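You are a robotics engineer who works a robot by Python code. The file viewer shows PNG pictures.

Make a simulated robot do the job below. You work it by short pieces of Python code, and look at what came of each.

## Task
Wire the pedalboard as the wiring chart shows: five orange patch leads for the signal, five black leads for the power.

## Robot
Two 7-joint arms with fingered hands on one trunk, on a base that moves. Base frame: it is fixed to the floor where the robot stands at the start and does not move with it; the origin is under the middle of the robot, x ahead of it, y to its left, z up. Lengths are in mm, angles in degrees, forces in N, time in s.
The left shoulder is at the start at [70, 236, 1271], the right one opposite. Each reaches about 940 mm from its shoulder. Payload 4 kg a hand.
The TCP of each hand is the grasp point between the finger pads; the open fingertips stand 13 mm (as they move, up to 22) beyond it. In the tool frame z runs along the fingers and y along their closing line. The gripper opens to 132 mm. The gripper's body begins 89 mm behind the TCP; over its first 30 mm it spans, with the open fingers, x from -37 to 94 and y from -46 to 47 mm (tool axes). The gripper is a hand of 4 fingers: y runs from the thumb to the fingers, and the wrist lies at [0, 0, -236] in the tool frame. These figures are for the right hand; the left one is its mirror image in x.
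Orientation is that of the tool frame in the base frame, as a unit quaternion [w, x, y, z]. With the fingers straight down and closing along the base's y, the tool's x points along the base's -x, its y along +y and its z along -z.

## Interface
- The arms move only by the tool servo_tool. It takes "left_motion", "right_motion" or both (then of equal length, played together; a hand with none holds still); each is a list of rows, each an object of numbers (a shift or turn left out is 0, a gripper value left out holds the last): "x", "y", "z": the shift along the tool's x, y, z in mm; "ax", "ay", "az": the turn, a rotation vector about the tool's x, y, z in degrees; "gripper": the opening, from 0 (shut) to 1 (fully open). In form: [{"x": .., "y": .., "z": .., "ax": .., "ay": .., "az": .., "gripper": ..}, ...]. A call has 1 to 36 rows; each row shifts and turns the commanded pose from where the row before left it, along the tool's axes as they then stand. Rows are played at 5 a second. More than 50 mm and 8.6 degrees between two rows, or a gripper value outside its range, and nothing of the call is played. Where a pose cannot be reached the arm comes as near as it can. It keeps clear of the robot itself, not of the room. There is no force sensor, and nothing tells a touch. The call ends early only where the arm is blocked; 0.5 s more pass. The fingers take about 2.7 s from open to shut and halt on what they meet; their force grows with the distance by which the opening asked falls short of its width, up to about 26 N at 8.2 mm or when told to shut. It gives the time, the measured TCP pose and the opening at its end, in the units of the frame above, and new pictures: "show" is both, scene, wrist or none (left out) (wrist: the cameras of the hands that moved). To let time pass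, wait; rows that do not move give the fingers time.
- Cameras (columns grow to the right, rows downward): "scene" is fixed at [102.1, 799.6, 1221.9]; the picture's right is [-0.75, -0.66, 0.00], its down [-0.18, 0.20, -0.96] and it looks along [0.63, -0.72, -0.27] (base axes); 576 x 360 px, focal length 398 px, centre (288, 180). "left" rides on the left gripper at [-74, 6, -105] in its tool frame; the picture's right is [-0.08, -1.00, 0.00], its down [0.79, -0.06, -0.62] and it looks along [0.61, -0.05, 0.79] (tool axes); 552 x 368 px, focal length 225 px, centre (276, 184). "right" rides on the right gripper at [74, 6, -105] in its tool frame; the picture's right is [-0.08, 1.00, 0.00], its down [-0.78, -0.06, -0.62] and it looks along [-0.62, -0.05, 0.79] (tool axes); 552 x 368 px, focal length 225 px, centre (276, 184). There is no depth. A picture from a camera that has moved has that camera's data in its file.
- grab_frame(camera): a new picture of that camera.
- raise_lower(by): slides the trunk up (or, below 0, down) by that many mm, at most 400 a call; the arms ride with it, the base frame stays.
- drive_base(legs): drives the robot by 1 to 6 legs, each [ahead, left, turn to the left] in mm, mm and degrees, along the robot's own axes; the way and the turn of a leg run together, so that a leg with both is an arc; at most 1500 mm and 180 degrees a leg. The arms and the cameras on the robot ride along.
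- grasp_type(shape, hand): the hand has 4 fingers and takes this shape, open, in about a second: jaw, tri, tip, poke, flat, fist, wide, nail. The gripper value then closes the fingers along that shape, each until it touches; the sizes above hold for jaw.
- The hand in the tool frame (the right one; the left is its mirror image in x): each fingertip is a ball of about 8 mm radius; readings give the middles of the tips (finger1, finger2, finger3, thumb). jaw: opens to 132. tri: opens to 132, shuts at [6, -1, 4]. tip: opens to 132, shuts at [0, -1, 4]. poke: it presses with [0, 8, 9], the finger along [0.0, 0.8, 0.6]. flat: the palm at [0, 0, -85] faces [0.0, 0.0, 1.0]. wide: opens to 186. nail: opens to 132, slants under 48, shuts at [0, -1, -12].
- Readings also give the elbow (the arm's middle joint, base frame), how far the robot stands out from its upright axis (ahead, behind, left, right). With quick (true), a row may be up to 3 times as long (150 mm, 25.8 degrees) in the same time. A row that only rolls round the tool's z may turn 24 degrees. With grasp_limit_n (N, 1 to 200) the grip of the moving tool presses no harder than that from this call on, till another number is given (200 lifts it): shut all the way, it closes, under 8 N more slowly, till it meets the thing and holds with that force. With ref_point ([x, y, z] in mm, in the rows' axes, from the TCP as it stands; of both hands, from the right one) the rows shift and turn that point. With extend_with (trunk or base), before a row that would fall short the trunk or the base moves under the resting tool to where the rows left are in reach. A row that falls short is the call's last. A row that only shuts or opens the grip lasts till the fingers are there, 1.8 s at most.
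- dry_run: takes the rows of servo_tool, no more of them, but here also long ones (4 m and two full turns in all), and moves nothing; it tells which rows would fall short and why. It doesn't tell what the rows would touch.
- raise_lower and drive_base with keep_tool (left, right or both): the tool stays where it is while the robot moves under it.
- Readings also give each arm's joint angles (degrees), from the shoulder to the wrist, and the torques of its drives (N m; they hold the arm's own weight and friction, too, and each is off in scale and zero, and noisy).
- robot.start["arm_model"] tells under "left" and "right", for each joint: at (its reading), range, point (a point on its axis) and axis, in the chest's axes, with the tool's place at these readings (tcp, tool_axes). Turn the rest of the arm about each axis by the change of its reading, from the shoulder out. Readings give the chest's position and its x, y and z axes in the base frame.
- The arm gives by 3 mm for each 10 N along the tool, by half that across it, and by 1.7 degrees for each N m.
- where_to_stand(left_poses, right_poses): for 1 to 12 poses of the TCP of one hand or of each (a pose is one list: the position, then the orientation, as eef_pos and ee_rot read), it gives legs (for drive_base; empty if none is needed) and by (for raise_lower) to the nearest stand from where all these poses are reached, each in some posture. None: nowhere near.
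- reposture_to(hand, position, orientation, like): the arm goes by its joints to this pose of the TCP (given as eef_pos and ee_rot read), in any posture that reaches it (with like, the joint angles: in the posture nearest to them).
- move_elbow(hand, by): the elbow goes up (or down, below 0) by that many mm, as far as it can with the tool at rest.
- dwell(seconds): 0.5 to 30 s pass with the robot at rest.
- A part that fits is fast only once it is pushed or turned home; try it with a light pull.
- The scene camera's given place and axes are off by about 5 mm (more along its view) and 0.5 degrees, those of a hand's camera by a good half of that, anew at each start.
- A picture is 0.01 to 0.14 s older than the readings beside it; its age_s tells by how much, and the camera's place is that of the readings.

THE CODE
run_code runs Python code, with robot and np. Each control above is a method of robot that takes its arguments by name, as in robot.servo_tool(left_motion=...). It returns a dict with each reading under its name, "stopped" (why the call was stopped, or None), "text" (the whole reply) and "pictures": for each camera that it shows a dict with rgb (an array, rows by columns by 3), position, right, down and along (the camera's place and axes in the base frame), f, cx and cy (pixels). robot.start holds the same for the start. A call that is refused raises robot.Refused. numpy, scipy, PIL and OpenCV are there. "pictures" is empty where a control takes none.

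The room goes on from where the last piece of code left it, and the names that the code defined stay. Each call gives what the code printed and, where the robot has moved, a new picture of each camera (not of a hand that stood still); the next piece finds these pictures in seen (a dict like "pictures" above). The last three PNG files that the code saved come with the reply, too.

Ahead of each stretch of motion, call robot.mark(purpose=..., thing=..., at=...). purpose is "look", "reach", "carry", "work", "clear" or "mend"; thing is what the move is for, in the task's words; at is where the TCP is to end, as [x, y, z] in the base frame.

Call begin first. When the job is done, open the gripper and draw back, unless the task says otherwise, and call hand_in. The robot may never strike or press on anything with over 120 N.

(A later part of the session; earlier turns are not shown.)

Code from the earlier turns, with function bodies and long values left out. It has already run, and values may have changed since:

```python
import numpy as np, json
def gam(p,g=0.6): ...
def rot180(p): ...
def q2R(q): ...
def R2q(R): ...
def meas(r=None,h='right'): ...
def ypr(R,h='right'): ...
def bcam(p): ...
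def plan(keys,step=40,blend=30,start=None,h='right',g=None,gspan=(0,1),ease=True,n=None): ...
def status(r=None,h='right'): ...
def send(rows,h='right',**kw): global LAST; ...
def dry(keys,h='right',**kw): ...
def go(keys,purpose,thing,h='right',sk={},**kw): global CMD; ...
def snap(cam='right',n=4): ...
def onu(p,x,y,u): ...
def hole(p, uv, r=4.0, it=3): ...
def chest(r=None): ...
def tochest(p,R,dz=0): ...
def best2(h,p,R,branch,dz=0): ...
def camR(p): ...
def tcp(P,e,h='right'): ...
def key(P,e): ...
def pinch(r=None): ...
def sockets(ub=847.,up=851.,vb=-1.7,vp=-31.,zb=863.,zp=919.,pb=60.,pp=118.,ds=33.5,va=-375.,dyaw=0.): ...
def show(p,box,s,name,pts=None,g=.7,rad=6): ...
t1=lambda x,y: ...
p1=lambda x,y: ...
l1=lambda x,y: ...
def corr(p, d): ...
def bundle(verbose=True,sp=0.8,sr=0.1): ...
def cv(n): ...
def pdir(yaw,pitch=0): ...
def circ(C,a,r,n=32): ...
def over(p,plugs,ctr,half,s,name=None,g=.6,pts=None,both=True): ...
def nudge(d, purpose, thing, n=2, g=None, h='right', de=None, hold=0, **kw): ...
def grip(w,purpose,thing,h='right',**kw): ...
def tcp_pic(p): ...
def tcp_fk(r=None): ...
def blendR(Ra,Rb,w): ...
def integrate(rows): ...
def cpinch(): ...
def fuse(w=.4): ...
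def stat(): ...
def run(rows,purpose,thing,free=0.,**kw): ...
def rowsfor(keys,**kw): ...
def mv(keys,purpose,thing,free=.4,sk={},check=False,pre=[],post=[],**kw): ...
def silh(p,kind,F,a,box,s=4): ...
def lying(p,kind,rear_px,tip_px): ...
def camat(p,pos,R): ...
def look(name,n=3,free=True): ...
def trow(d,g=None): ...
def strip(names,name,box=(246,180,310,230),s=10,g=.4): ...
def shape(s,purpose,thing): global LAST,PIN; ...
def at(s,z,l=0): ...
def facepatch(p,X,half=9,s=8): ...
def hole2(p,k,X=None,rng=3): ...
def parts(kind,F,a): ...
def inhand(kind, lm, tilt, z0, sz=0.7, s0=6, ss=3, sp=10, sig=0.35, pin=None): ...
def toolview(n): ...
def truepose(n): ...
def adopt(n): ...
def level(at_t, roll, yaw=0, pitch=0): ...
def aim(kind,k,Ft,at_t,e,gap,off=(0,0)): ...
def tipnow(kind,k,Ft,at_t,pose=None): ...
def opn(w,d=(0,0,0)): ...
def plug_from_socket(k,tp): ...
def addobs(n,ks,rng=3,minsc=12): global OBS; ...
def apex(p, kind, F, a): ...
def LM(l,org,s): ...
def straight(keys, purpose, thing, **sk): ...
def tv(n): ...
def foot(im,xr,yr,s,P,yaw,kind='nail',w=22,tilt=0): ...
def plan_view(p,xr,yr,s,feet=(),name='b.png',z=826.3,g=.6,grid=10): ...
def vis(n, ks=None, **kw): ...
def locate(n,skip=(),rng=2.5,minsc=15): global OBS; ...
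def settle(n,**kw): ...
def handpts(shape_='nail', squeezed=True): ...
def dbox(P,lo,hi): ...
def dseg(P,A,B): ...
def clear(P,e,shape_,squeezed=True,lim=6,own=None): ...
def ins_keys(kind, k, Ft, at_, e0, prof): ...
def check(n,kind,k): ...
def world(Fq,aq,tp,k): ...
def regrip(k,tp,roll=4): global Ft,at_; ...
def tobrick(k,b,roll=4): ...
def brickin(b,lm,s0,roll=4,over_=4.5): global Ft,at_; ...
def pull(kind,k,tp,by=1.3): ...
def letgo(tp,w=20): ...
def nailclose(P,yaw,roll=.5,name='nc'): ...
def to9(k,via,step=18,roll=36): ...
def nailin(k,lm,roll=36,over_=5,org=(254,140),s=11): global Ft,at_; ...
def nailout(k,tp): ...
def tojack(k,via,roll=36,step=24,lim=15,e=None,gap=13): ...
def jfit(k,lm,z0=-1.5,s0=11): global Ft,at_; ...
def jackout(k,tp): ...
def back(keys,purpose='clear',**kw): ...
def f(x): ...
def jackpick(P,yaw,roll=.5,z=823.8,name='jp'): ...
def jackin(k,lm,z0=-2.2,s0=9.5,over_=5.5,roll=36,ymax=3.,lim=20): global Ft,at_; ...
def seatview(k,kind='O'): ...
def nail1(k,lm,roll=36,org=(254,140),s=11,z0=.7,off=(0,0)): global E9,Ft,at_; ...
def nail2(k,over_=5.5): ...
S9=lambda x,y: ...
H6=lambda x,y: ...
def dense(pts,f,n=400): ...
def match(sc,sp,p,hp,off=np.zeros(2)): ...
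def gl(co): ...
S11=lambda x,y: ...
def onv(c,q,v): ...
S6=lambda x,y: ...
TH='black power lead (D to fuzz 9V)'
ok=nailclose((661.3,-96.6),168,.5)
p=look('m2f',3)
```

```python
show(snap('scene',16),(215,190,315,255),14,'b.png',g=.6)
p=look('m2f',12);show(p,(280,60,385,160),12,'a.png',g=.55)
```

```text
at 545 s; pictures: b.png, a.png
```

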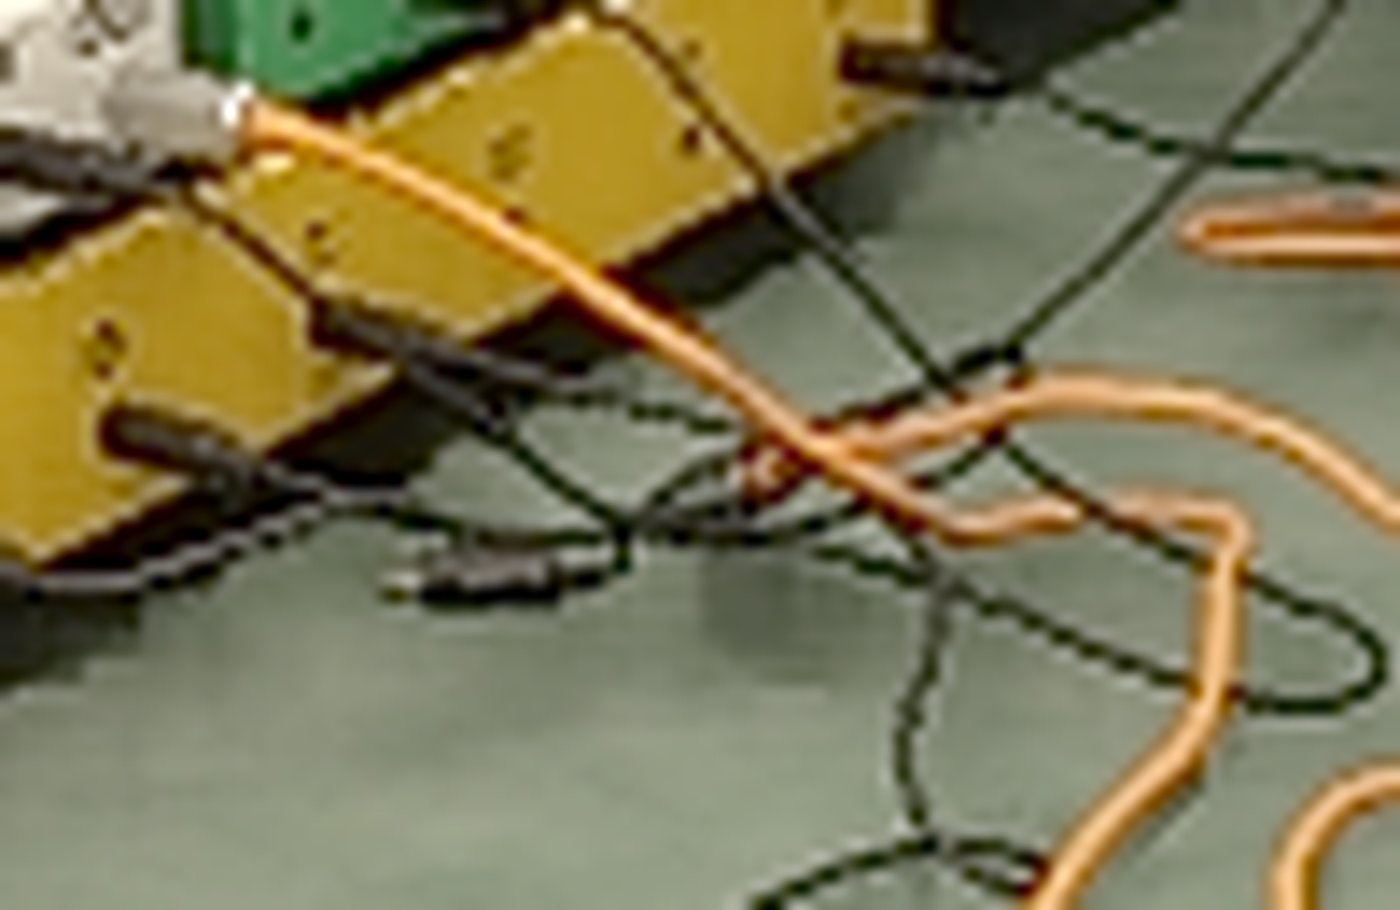

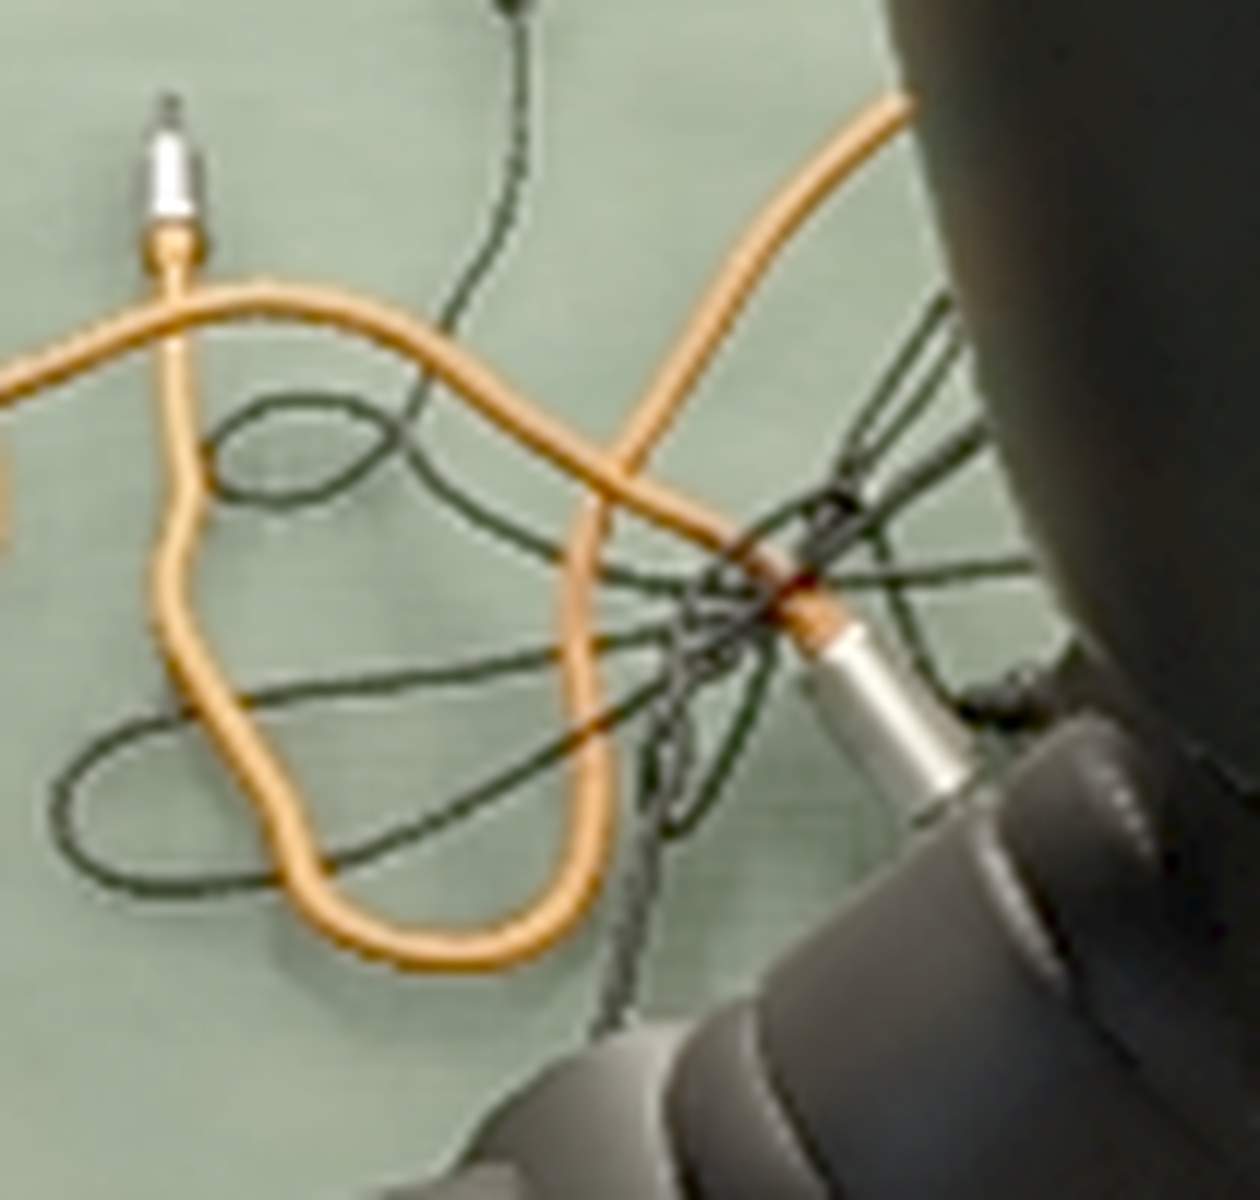

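```python
r=mv([((650,-368,935),(110,0,0))],'carry',TH,step=20,check=True)
show(snap('scene',10),(215,180,325,255),12,'b.png',g=.6)
p=look('m2g',8);show(p,(270,40,385,160),10,'a.png',g=.55)
```

```text
t 546.9 | pinch [ 650.83 -367.71  934.7 ] meas-cmd [ 0.85  0.27 -0.29] ypr [109.67  -0.2   -0.11] d [-0.33 -0.2  -0.11] w 4.5 | q [83, 98, -116, 100, -57, -5, -88] tq [4.56, 2.85, 7.68, 0.05, -0.17, -0.09, 0.06]
at 547 s; pictures: scene, right, b.png, a.png
```

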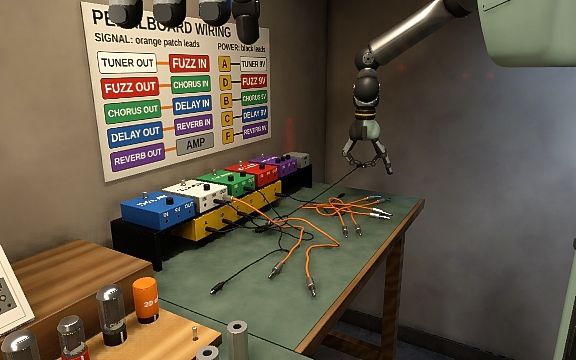

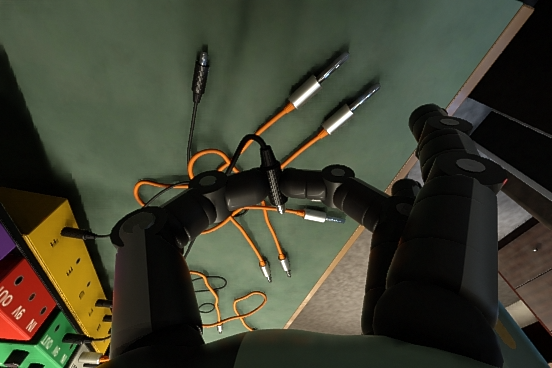

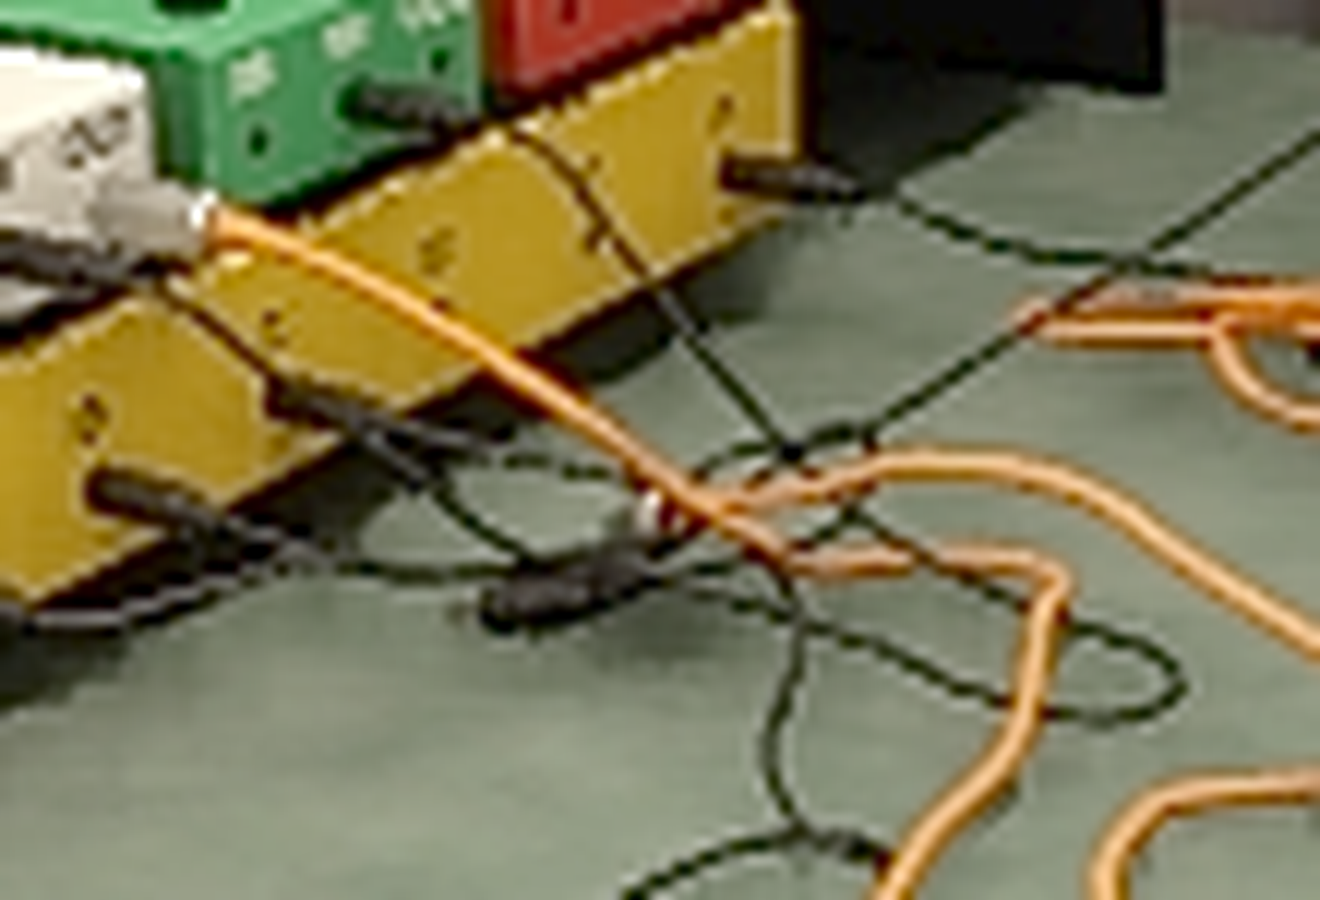

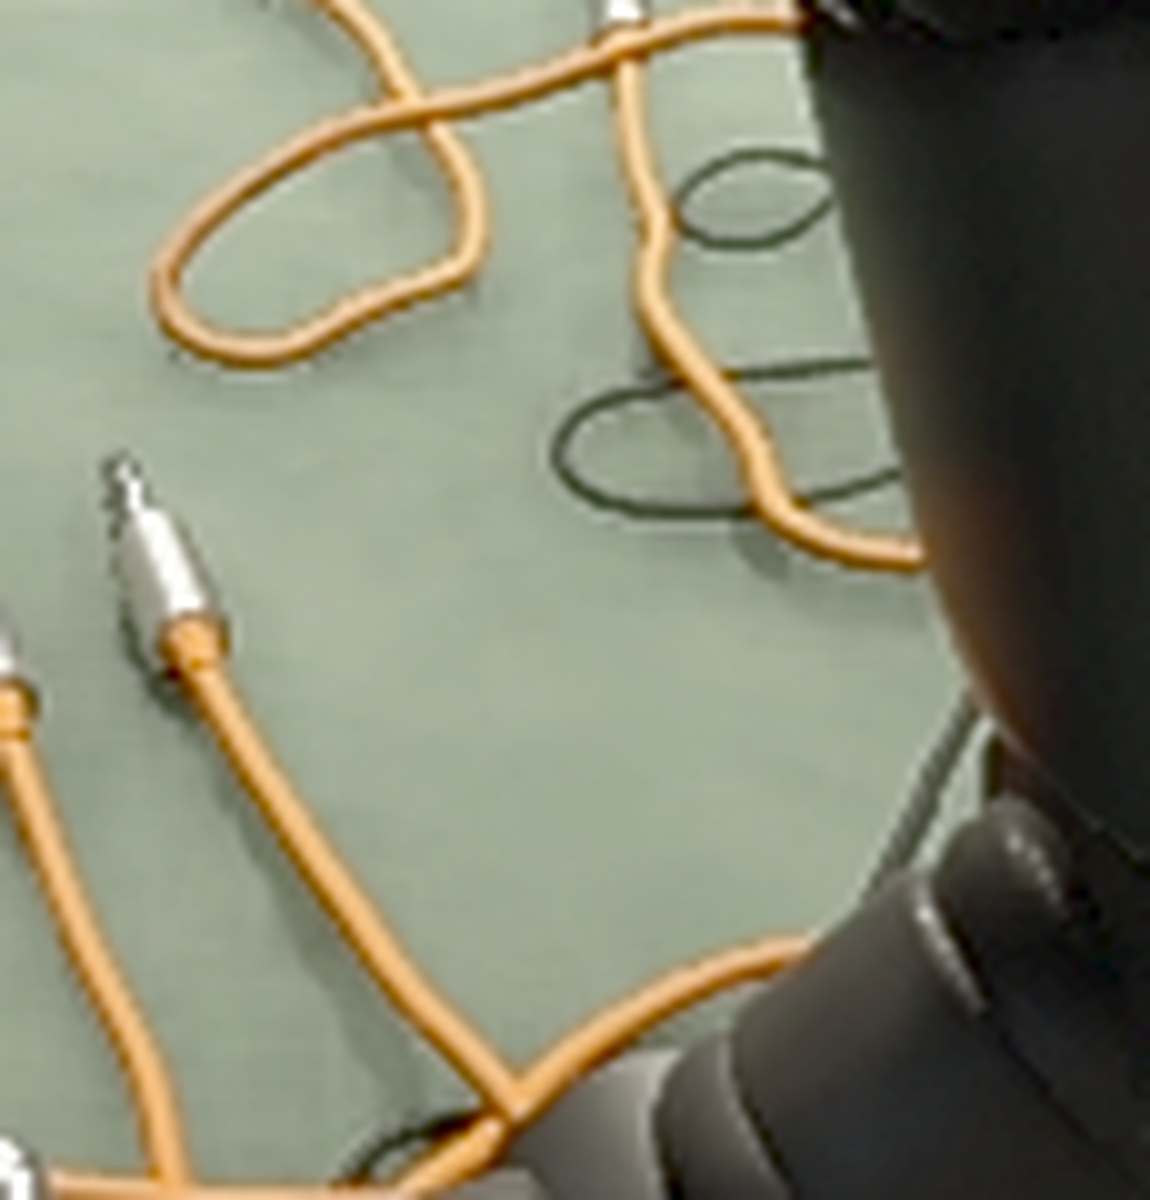

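```python
r=mv([((630,-415,930),(112,0,0))],'carry',TH,step=16,check=True)
show(snap('scene',10),(215,180,325,255),12,'b.png',g=.6)
```

```text
t 548.8 | pinch [ 630.94 -416.19  929.7 ] meas-cmd [ 0.92 -1.19 -0.3 ] ypr [111.87   0.05   0.16] d [-0.13  0.05  0.16] w 4.4 | q [84, 102, -118, 96, -56, -2, -98] tq [3.12, 3.62, 7.84, -0.51, -0.27, -0.08, 0.02]
at 550 s; pictures: scene, right, b.png
```

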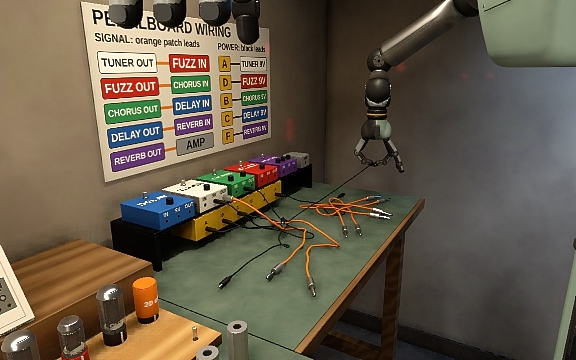

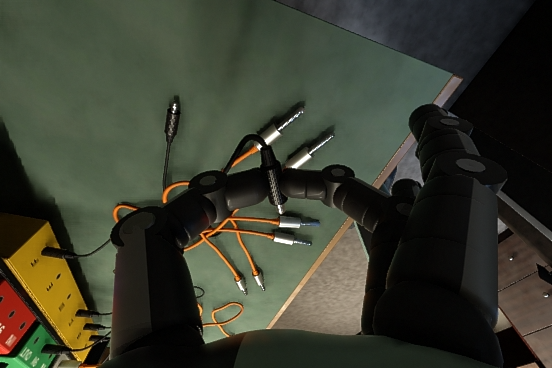

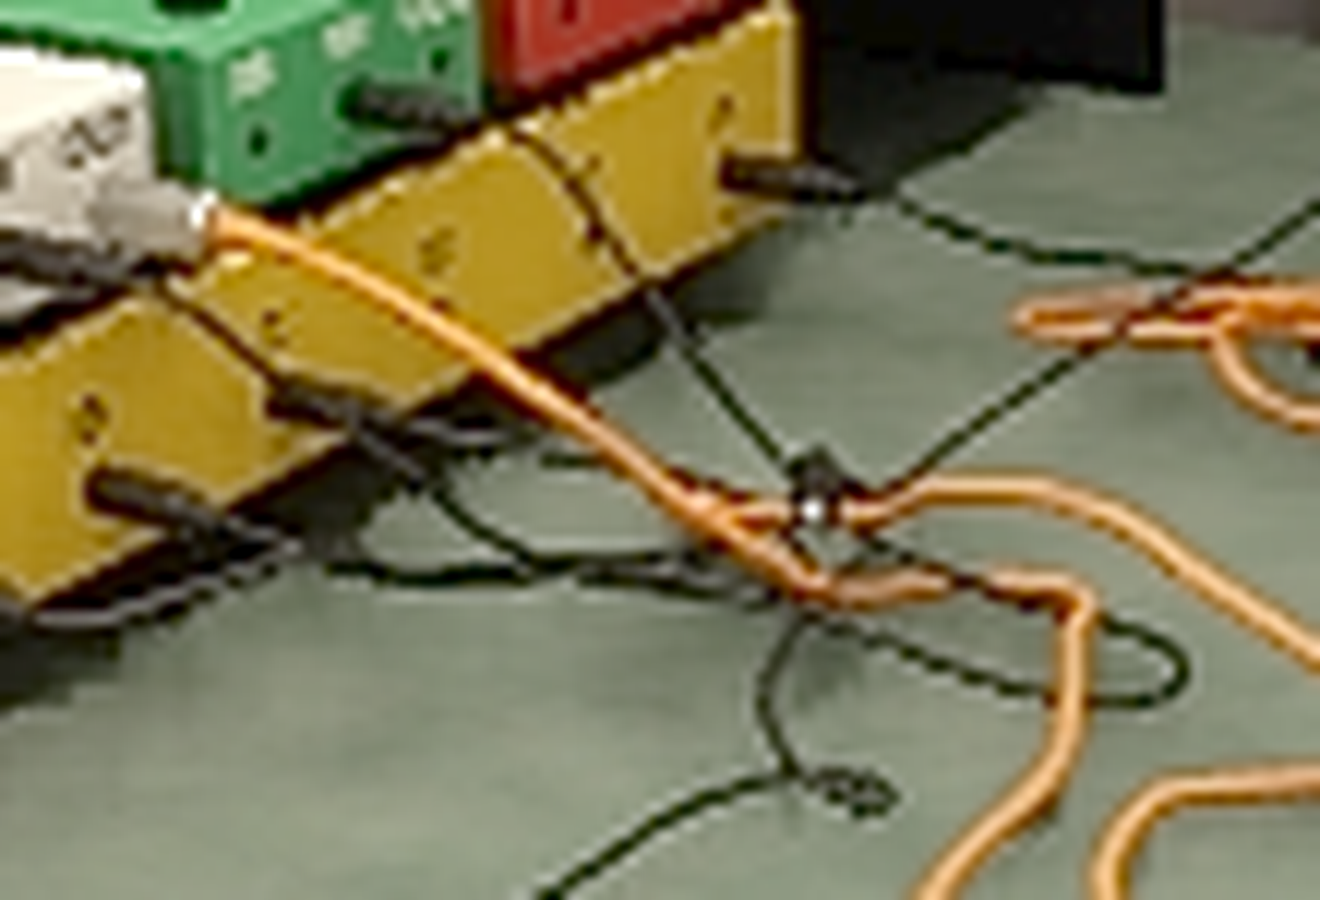

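```python
r=mv([((622,-440,940),(105,0,0))],'carry',TH,n=4,check=True)
show(snap('scene',10),(215,180,325,255),12,'b.png',g=.6)
```

```text
t 550.8 | pinch [ 620.87 -439.95  940.  ] meas-cmd [-1.13  0.09  0.  ] ypr [105.5    0.32  -0.07] d [ 0.5   0.32 -0.07] w 4.4 | q [84, 105, -117, 94, -57, 0, -96] tq [2.03, 3.9, 7.14, -0.3, -0.11, -0.27, 0.04]
at 551 s; pictures: scene, right, b.png
```

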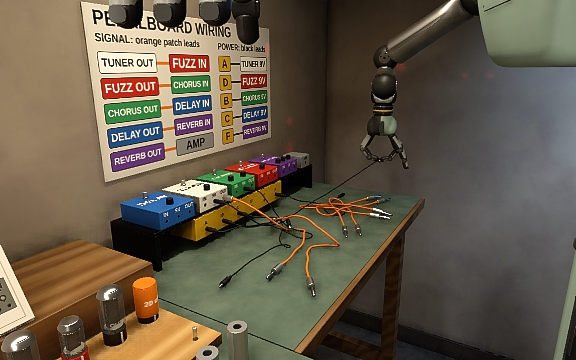

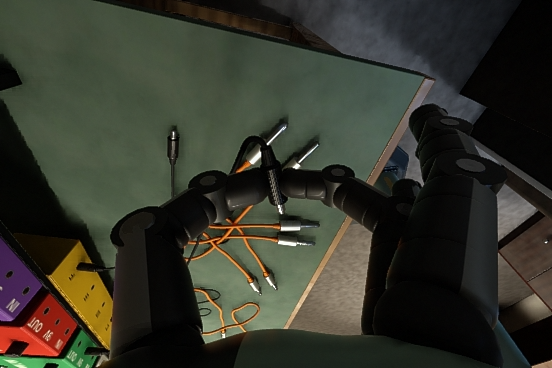

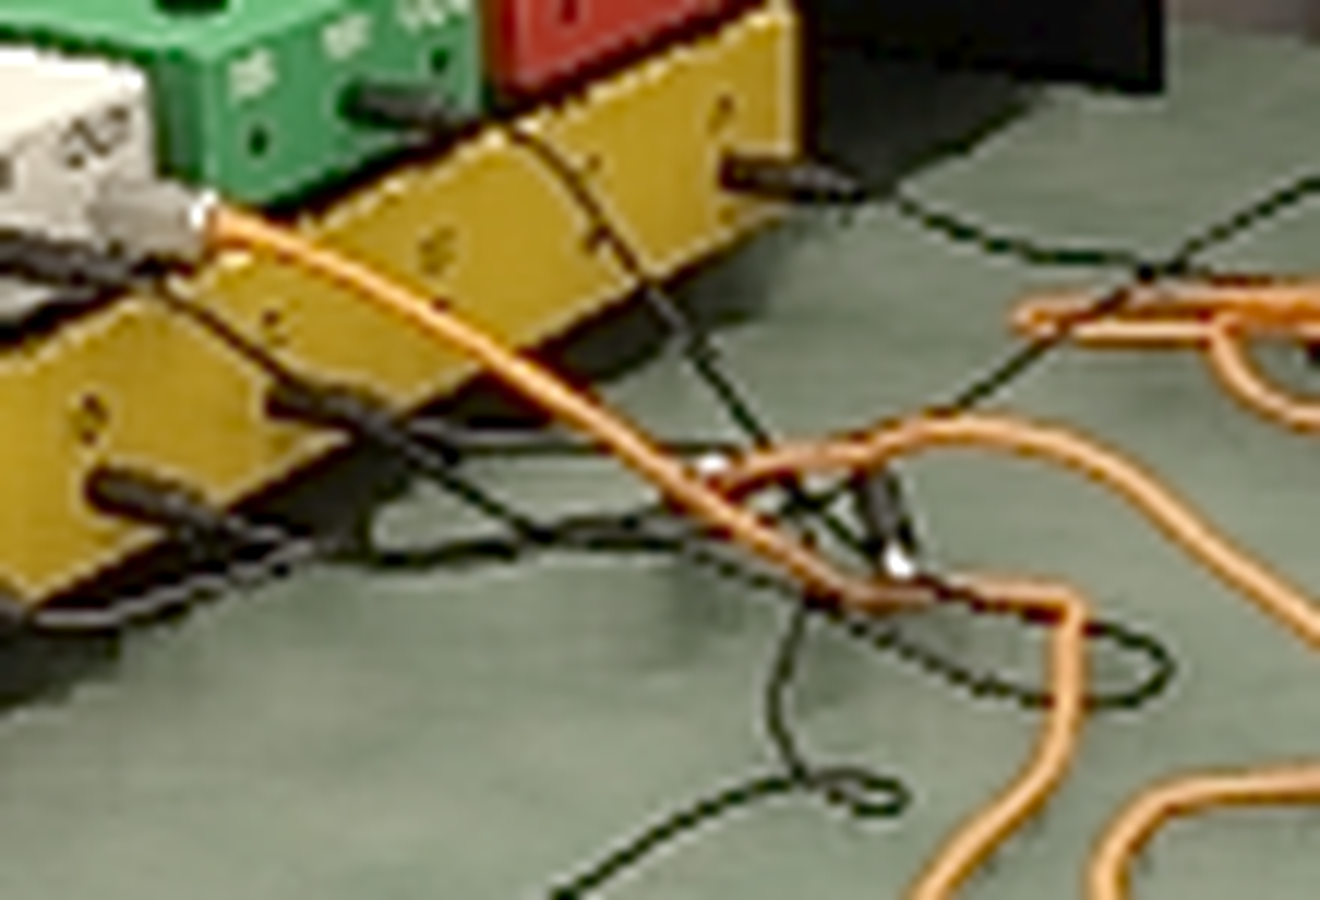

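```python
r=mv([((615,-458,965),(90,0,0))],'carry',TH,n=4,check=True)
show(snap('scene',10),(215,180,325,255),12,'b.png',g=.6)
p=look('m2h',10);show(p,(250,20,385,140),10,'a.png',g=.55)
```

```text
t 552.5 | pinch [ 615.83 -458.57  963.8 ] meas-cmd [ 0.8  -0.54 -1.2 ] ypr [89.87  0.26  0.22] d [-0.13  0.26  0.22] w 3.9 | q [88, 108, -115, 94, -64, -1, -84] tq [0.72, 2.06, 7.58, -1.76, -0.62, -0.86, 0.16]
at 553 s; pictures: scene, right, b.png, a.png
```

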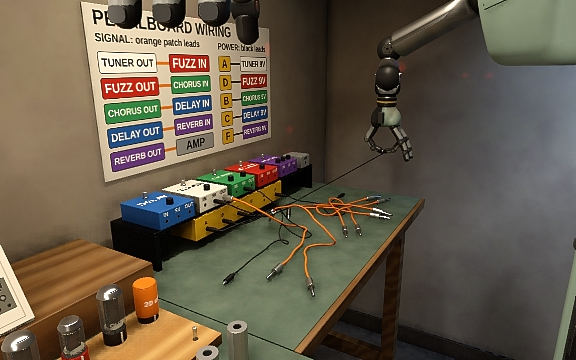

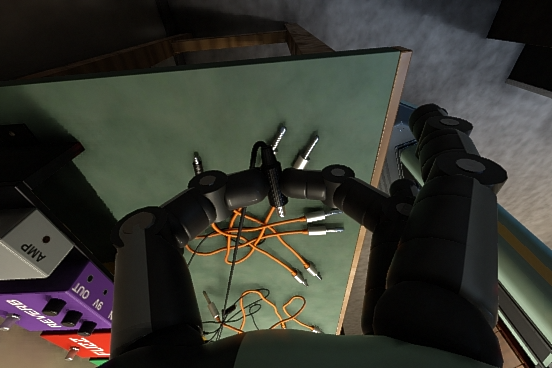

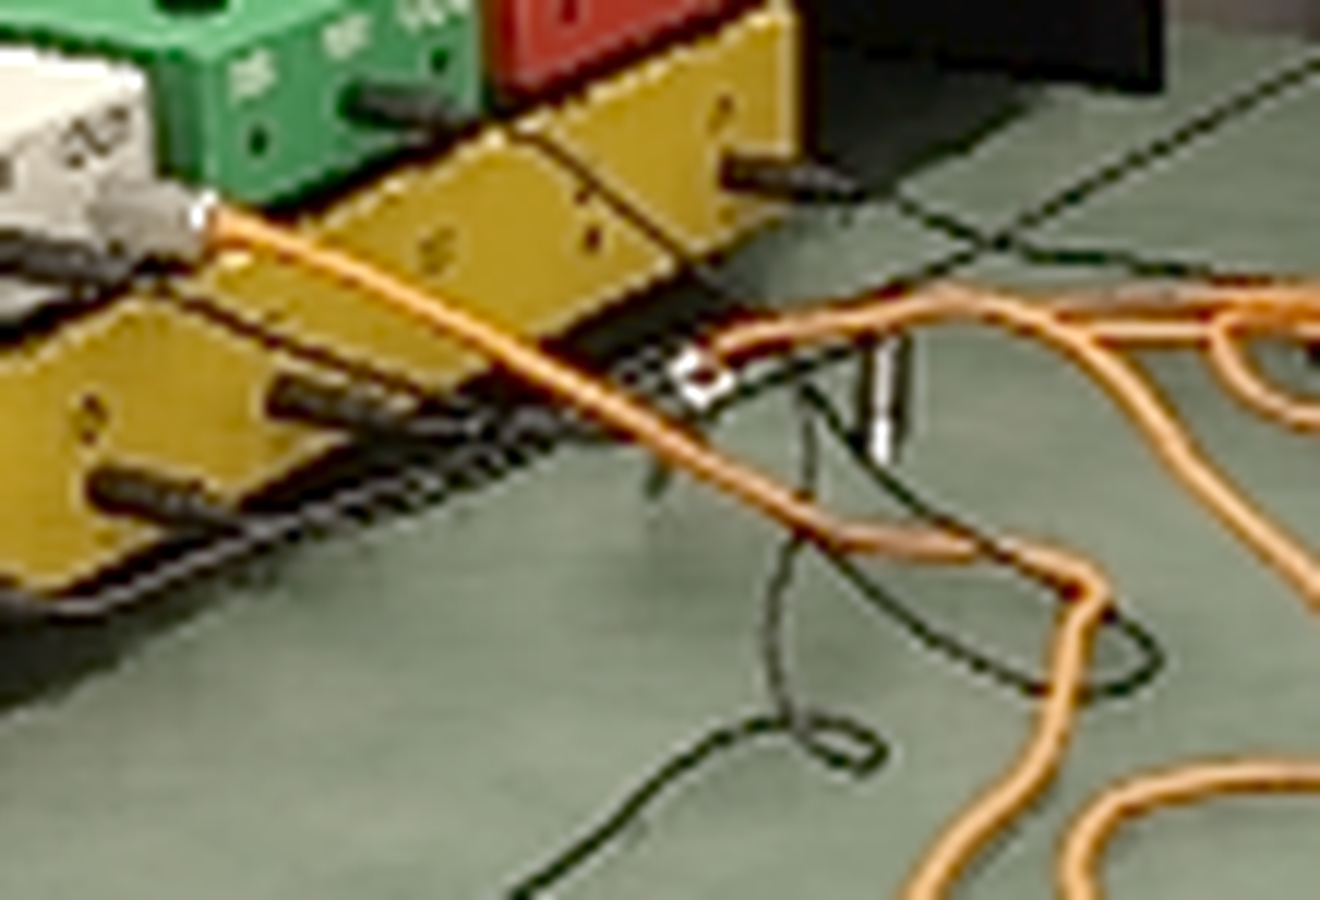

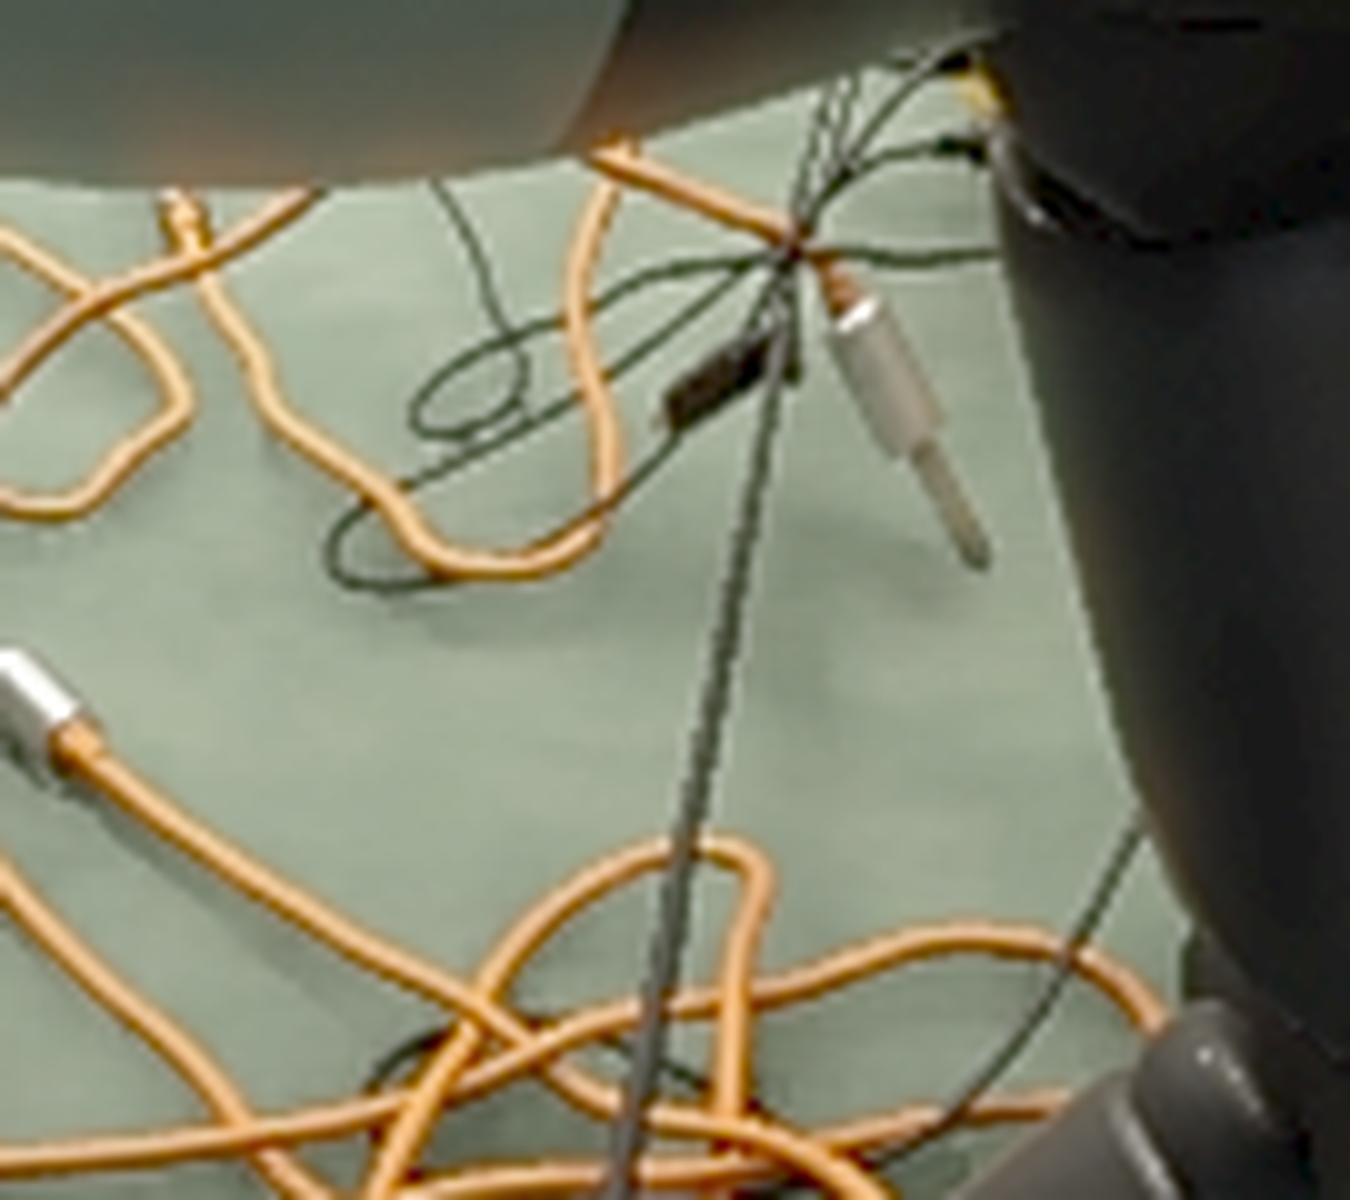

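```python
r=mv([((645,-385,1005),(85,0,0))],'mend',TH,step=25,check=True)
show(snap('scene',12),(215,180,325,255),12,'b.png',g=.6)
p=look('m2i',12);show(p,(250,20,385,140),10,'a.png',g=.55)
for P_,e_ in [((700,-20,1330),(40,0,0)),((700,-20,1330),(30,45,0)),((690,150,1270),(30,30,0)),((690,150,1270),(60,0,0))]:
    rows,_,_=rowsfor([(P_,e_)],step=45);print(P_,e_,robot.dry_run(right_motion=rows[:36])['text'][:300])
```

```text
t 554.2 | pinch [ 643.71 -383.95 1006.61] meas-cmd [-1.24  1.01  1.59] ypr [85.16 -0.18 -0.31] d [ 0.16 -0.18 -0.31] w 4.4 | q [90, 105, -107, 104, -72, -5, -66] tq [3.44, 0.29, 7.81, -0.08, 0.01, 0.16, 0.02]
(700, -20, 1330) (40, 0, 0) every row is in reach
right fingertips at the last pose, as now bent (base frame): [[615.0, 144.0, 1317.0], [682.0, 119.0, 1332.0], [643.0, 180.0, 1317.0], [699.0, 105.0, 1334.0]]
(700, -20, 1330) (30, 45, 0) right hand would fall short: row 12, 13 (row 12: joint 4 at its end (1 is at the shoulder); short by 42.0 mm and 6.0 degrees; the last pose is in reach with the trunk moved by -50.0 mm; with extend_with the robot looks for a place from which the rows are in reach)
right fingertips at the last pose, 
(690, 150, 1270) (30, 30, 0) every row is in reach
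right fingertips at the last pose, as now bent (base frame): [[586.0, 327.0, 1247.0], [640.0, 284.0, 1272.0], [615.0, 354.0, 1270.0], [654.0, 267.0, 1273.0]]
(690, 150, 1270) (60, 0, 0) right hand would fall short: row 14, 15, 16 (row 14: joint 2, 5 at its end (1 is at the shoulder); short by 6.0 mm and 0.0 degrees; another posture of the arm reaches the last pose; with extend_with the robot looks for a place from which the rows are in reach)
right fingertips at the last pose, as n
at 554 s; pictures: scene, right, b.png, a.png
```

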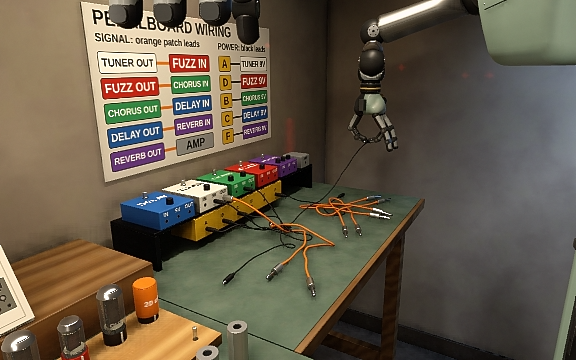

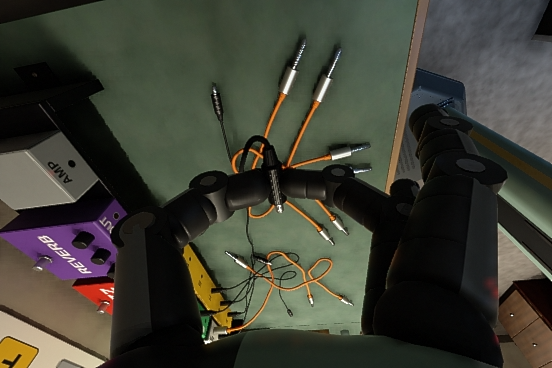

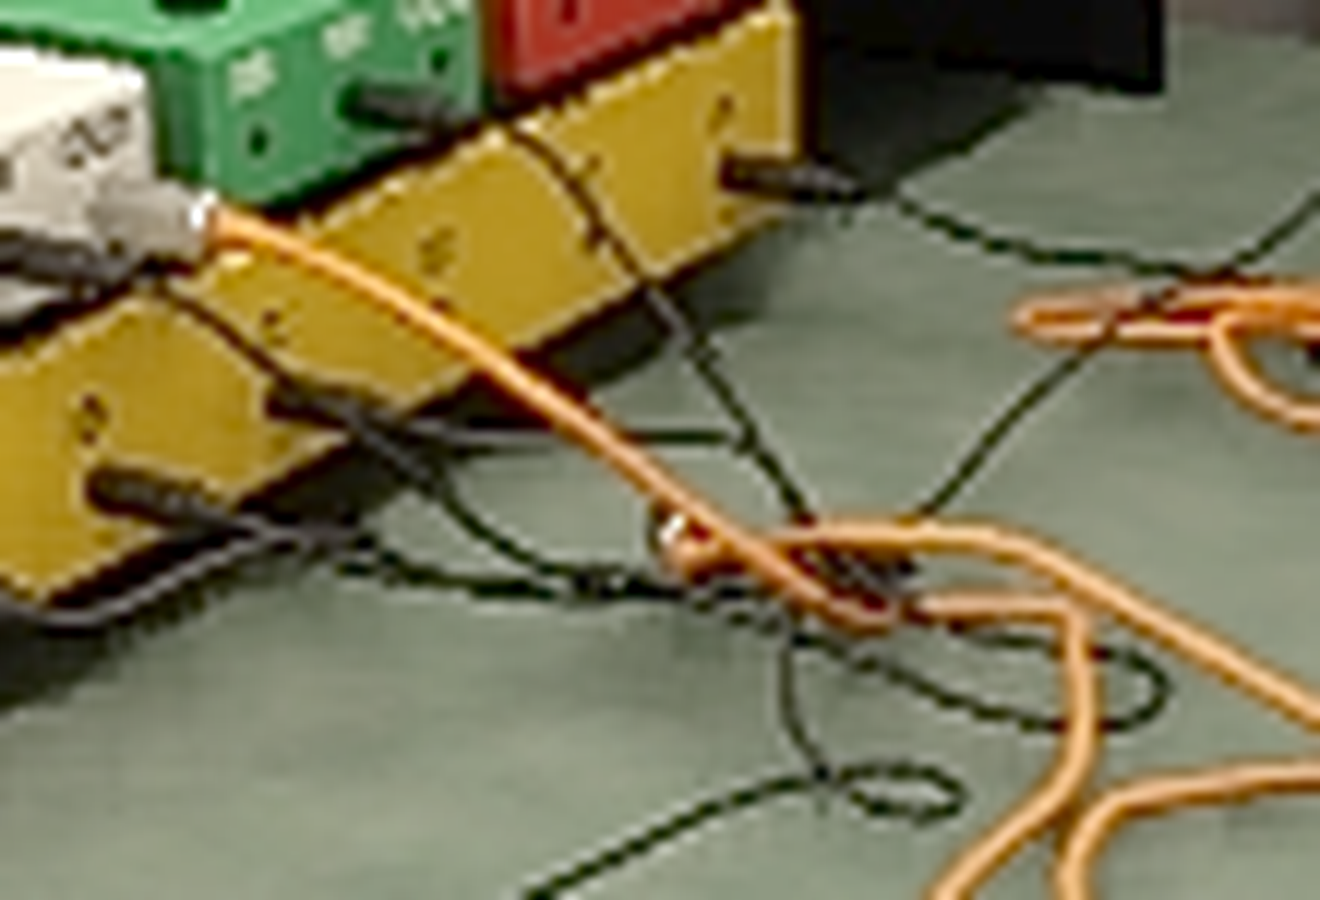

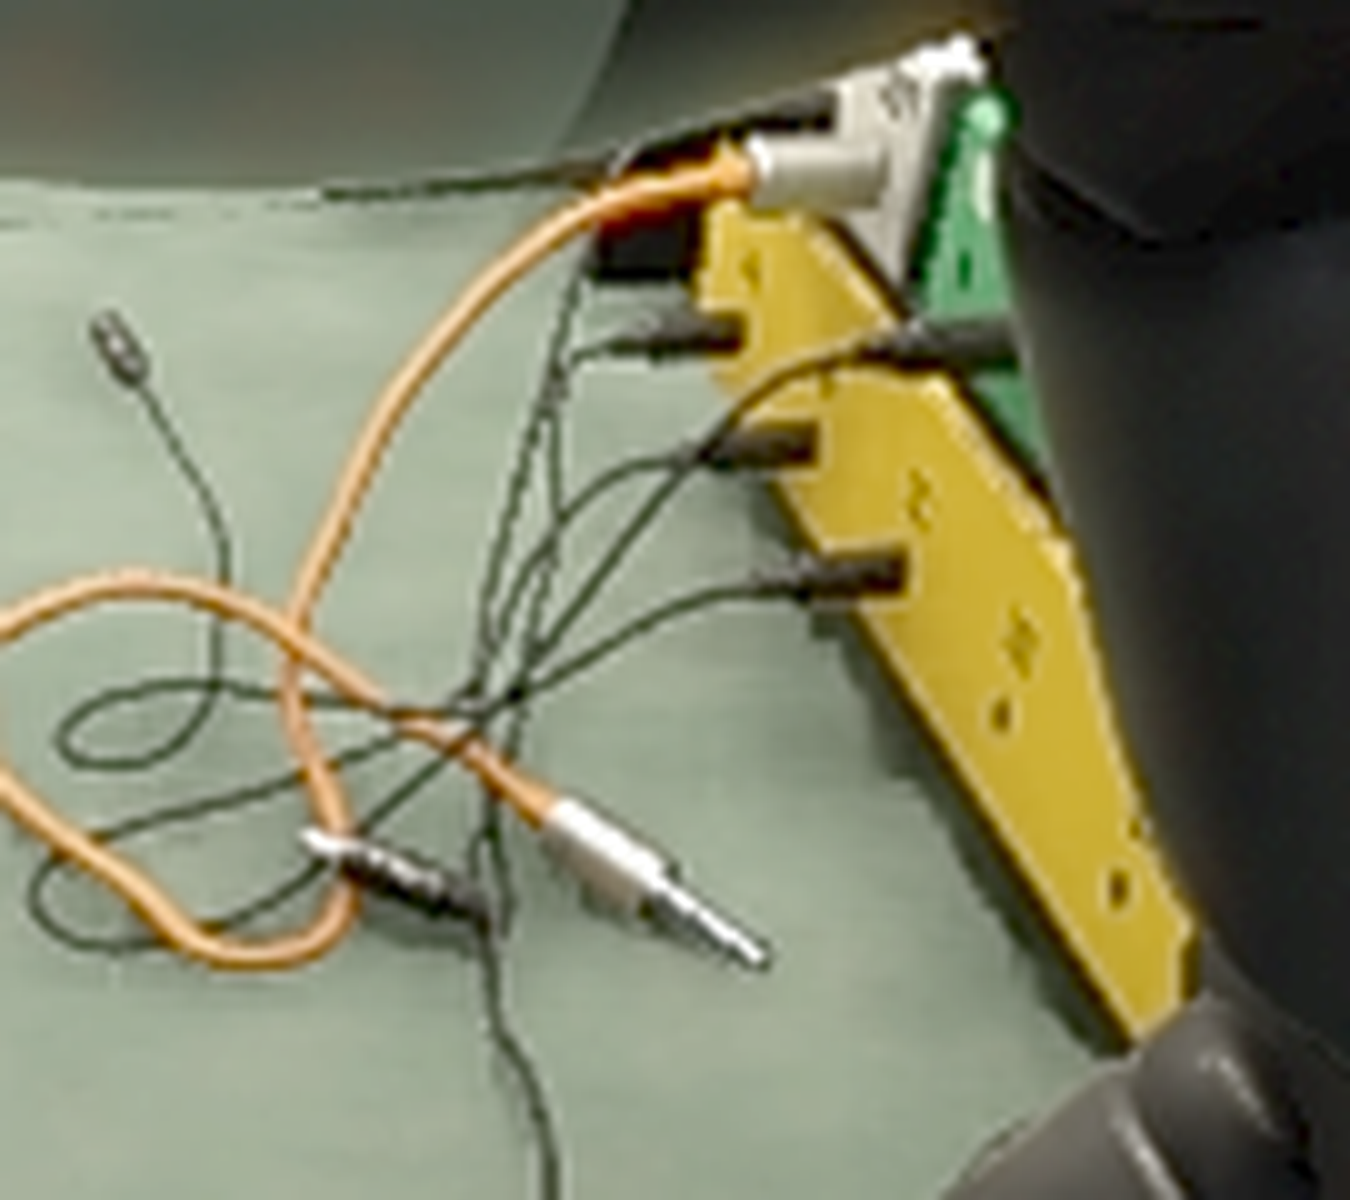

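```python
to9('fuz9',[((700,-270,1000),(45,0,14)),((765,-175,945),(8,-2,32))],step=30)
show(snap('scene',4),(200,130,370,290),6,'b.png',g=.65)
```

```text
t 558.8 | pinch [ 805.05 -149.67  921.32] meas-cmd [-2.3  -0.71 -0.06] ypr [ 0.3  -2.74 35.96] d [ 0.3   0.26 -0.04] w 2.6 | q [69, 67, -106, 68, -40, 38, 30] tq [13.68, 7.68, 7.56, -0.55, 0.54, 0.62, 0.04]
[[23.2, 77.3, 4.0], [0.1, 7.9, -11.6], [-22.8, 77.9, 3.7], [0.7, -12.0, -12.5]]
sockets ['D', 'choI', 'fuzI', 'fuz9', 'fuzO'] worst px 0.09 | true-cmd [-0.6   0.57 -0.07]
at 559 s; pictures: scene, right, a.png, b.png
```

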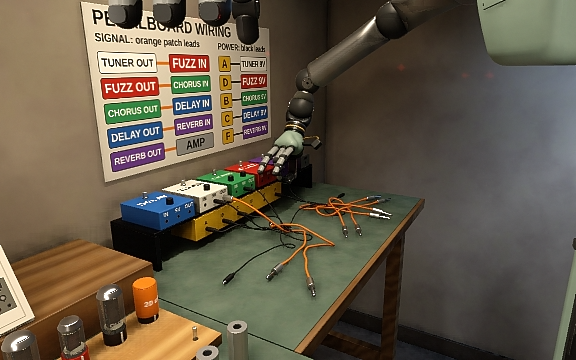

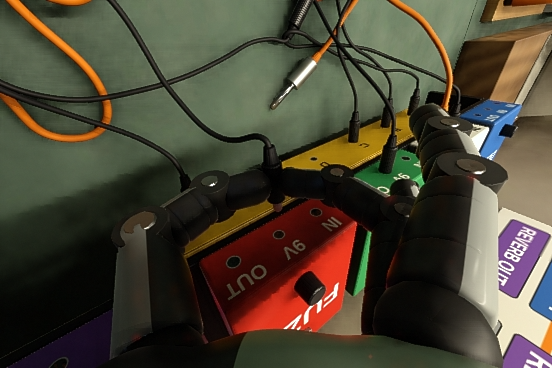

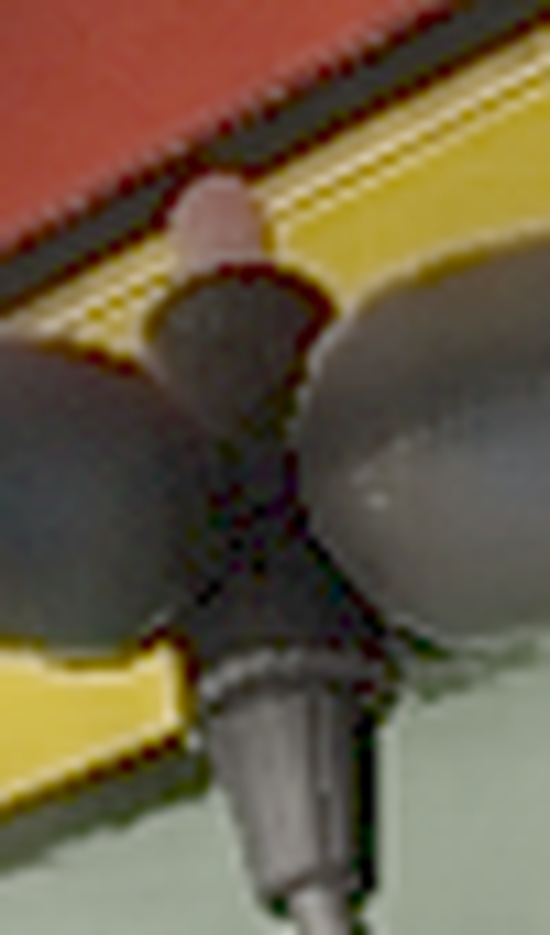

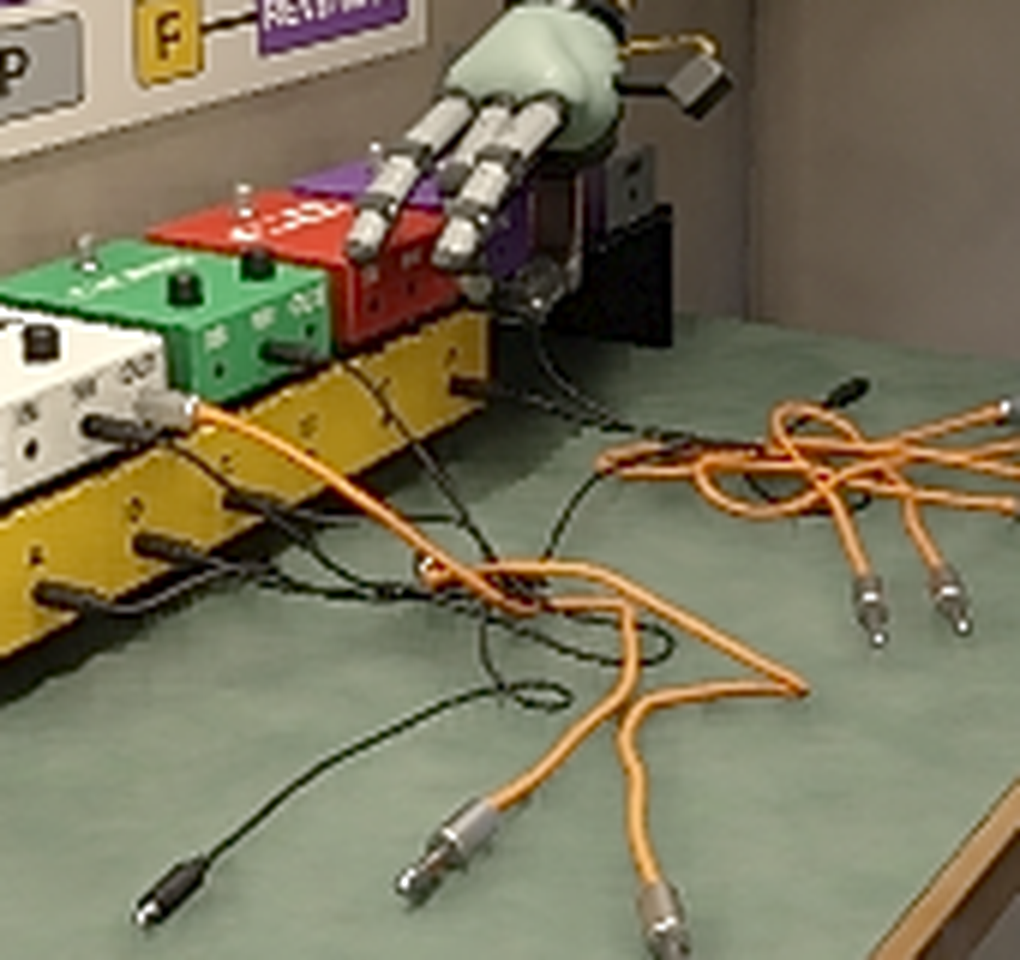

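```python
Ft,at_=inhand('K',LM([(218,173),(240,266),(287,678),(312,884)],(254,140),11),0,1.5,sz=1.2,s0=8)
over(toolview('fuz9_s'),[('K',Ft,at_)],np.array([279,183]),(25,43),11,'a.png',g=.4)
```

```text
s,side,drop,pitch,yaw [10.4  -0.09  1.02  6.37  1.89] sd [0.64 0.14 1.05 1.1  0.35] res [ 0.4  0.2 -0.5 -0.3  0.1  0.9 -0.  -0.7]
box (254, 140, 304, 226) s 11
at 559 s; pictures: a.png
```

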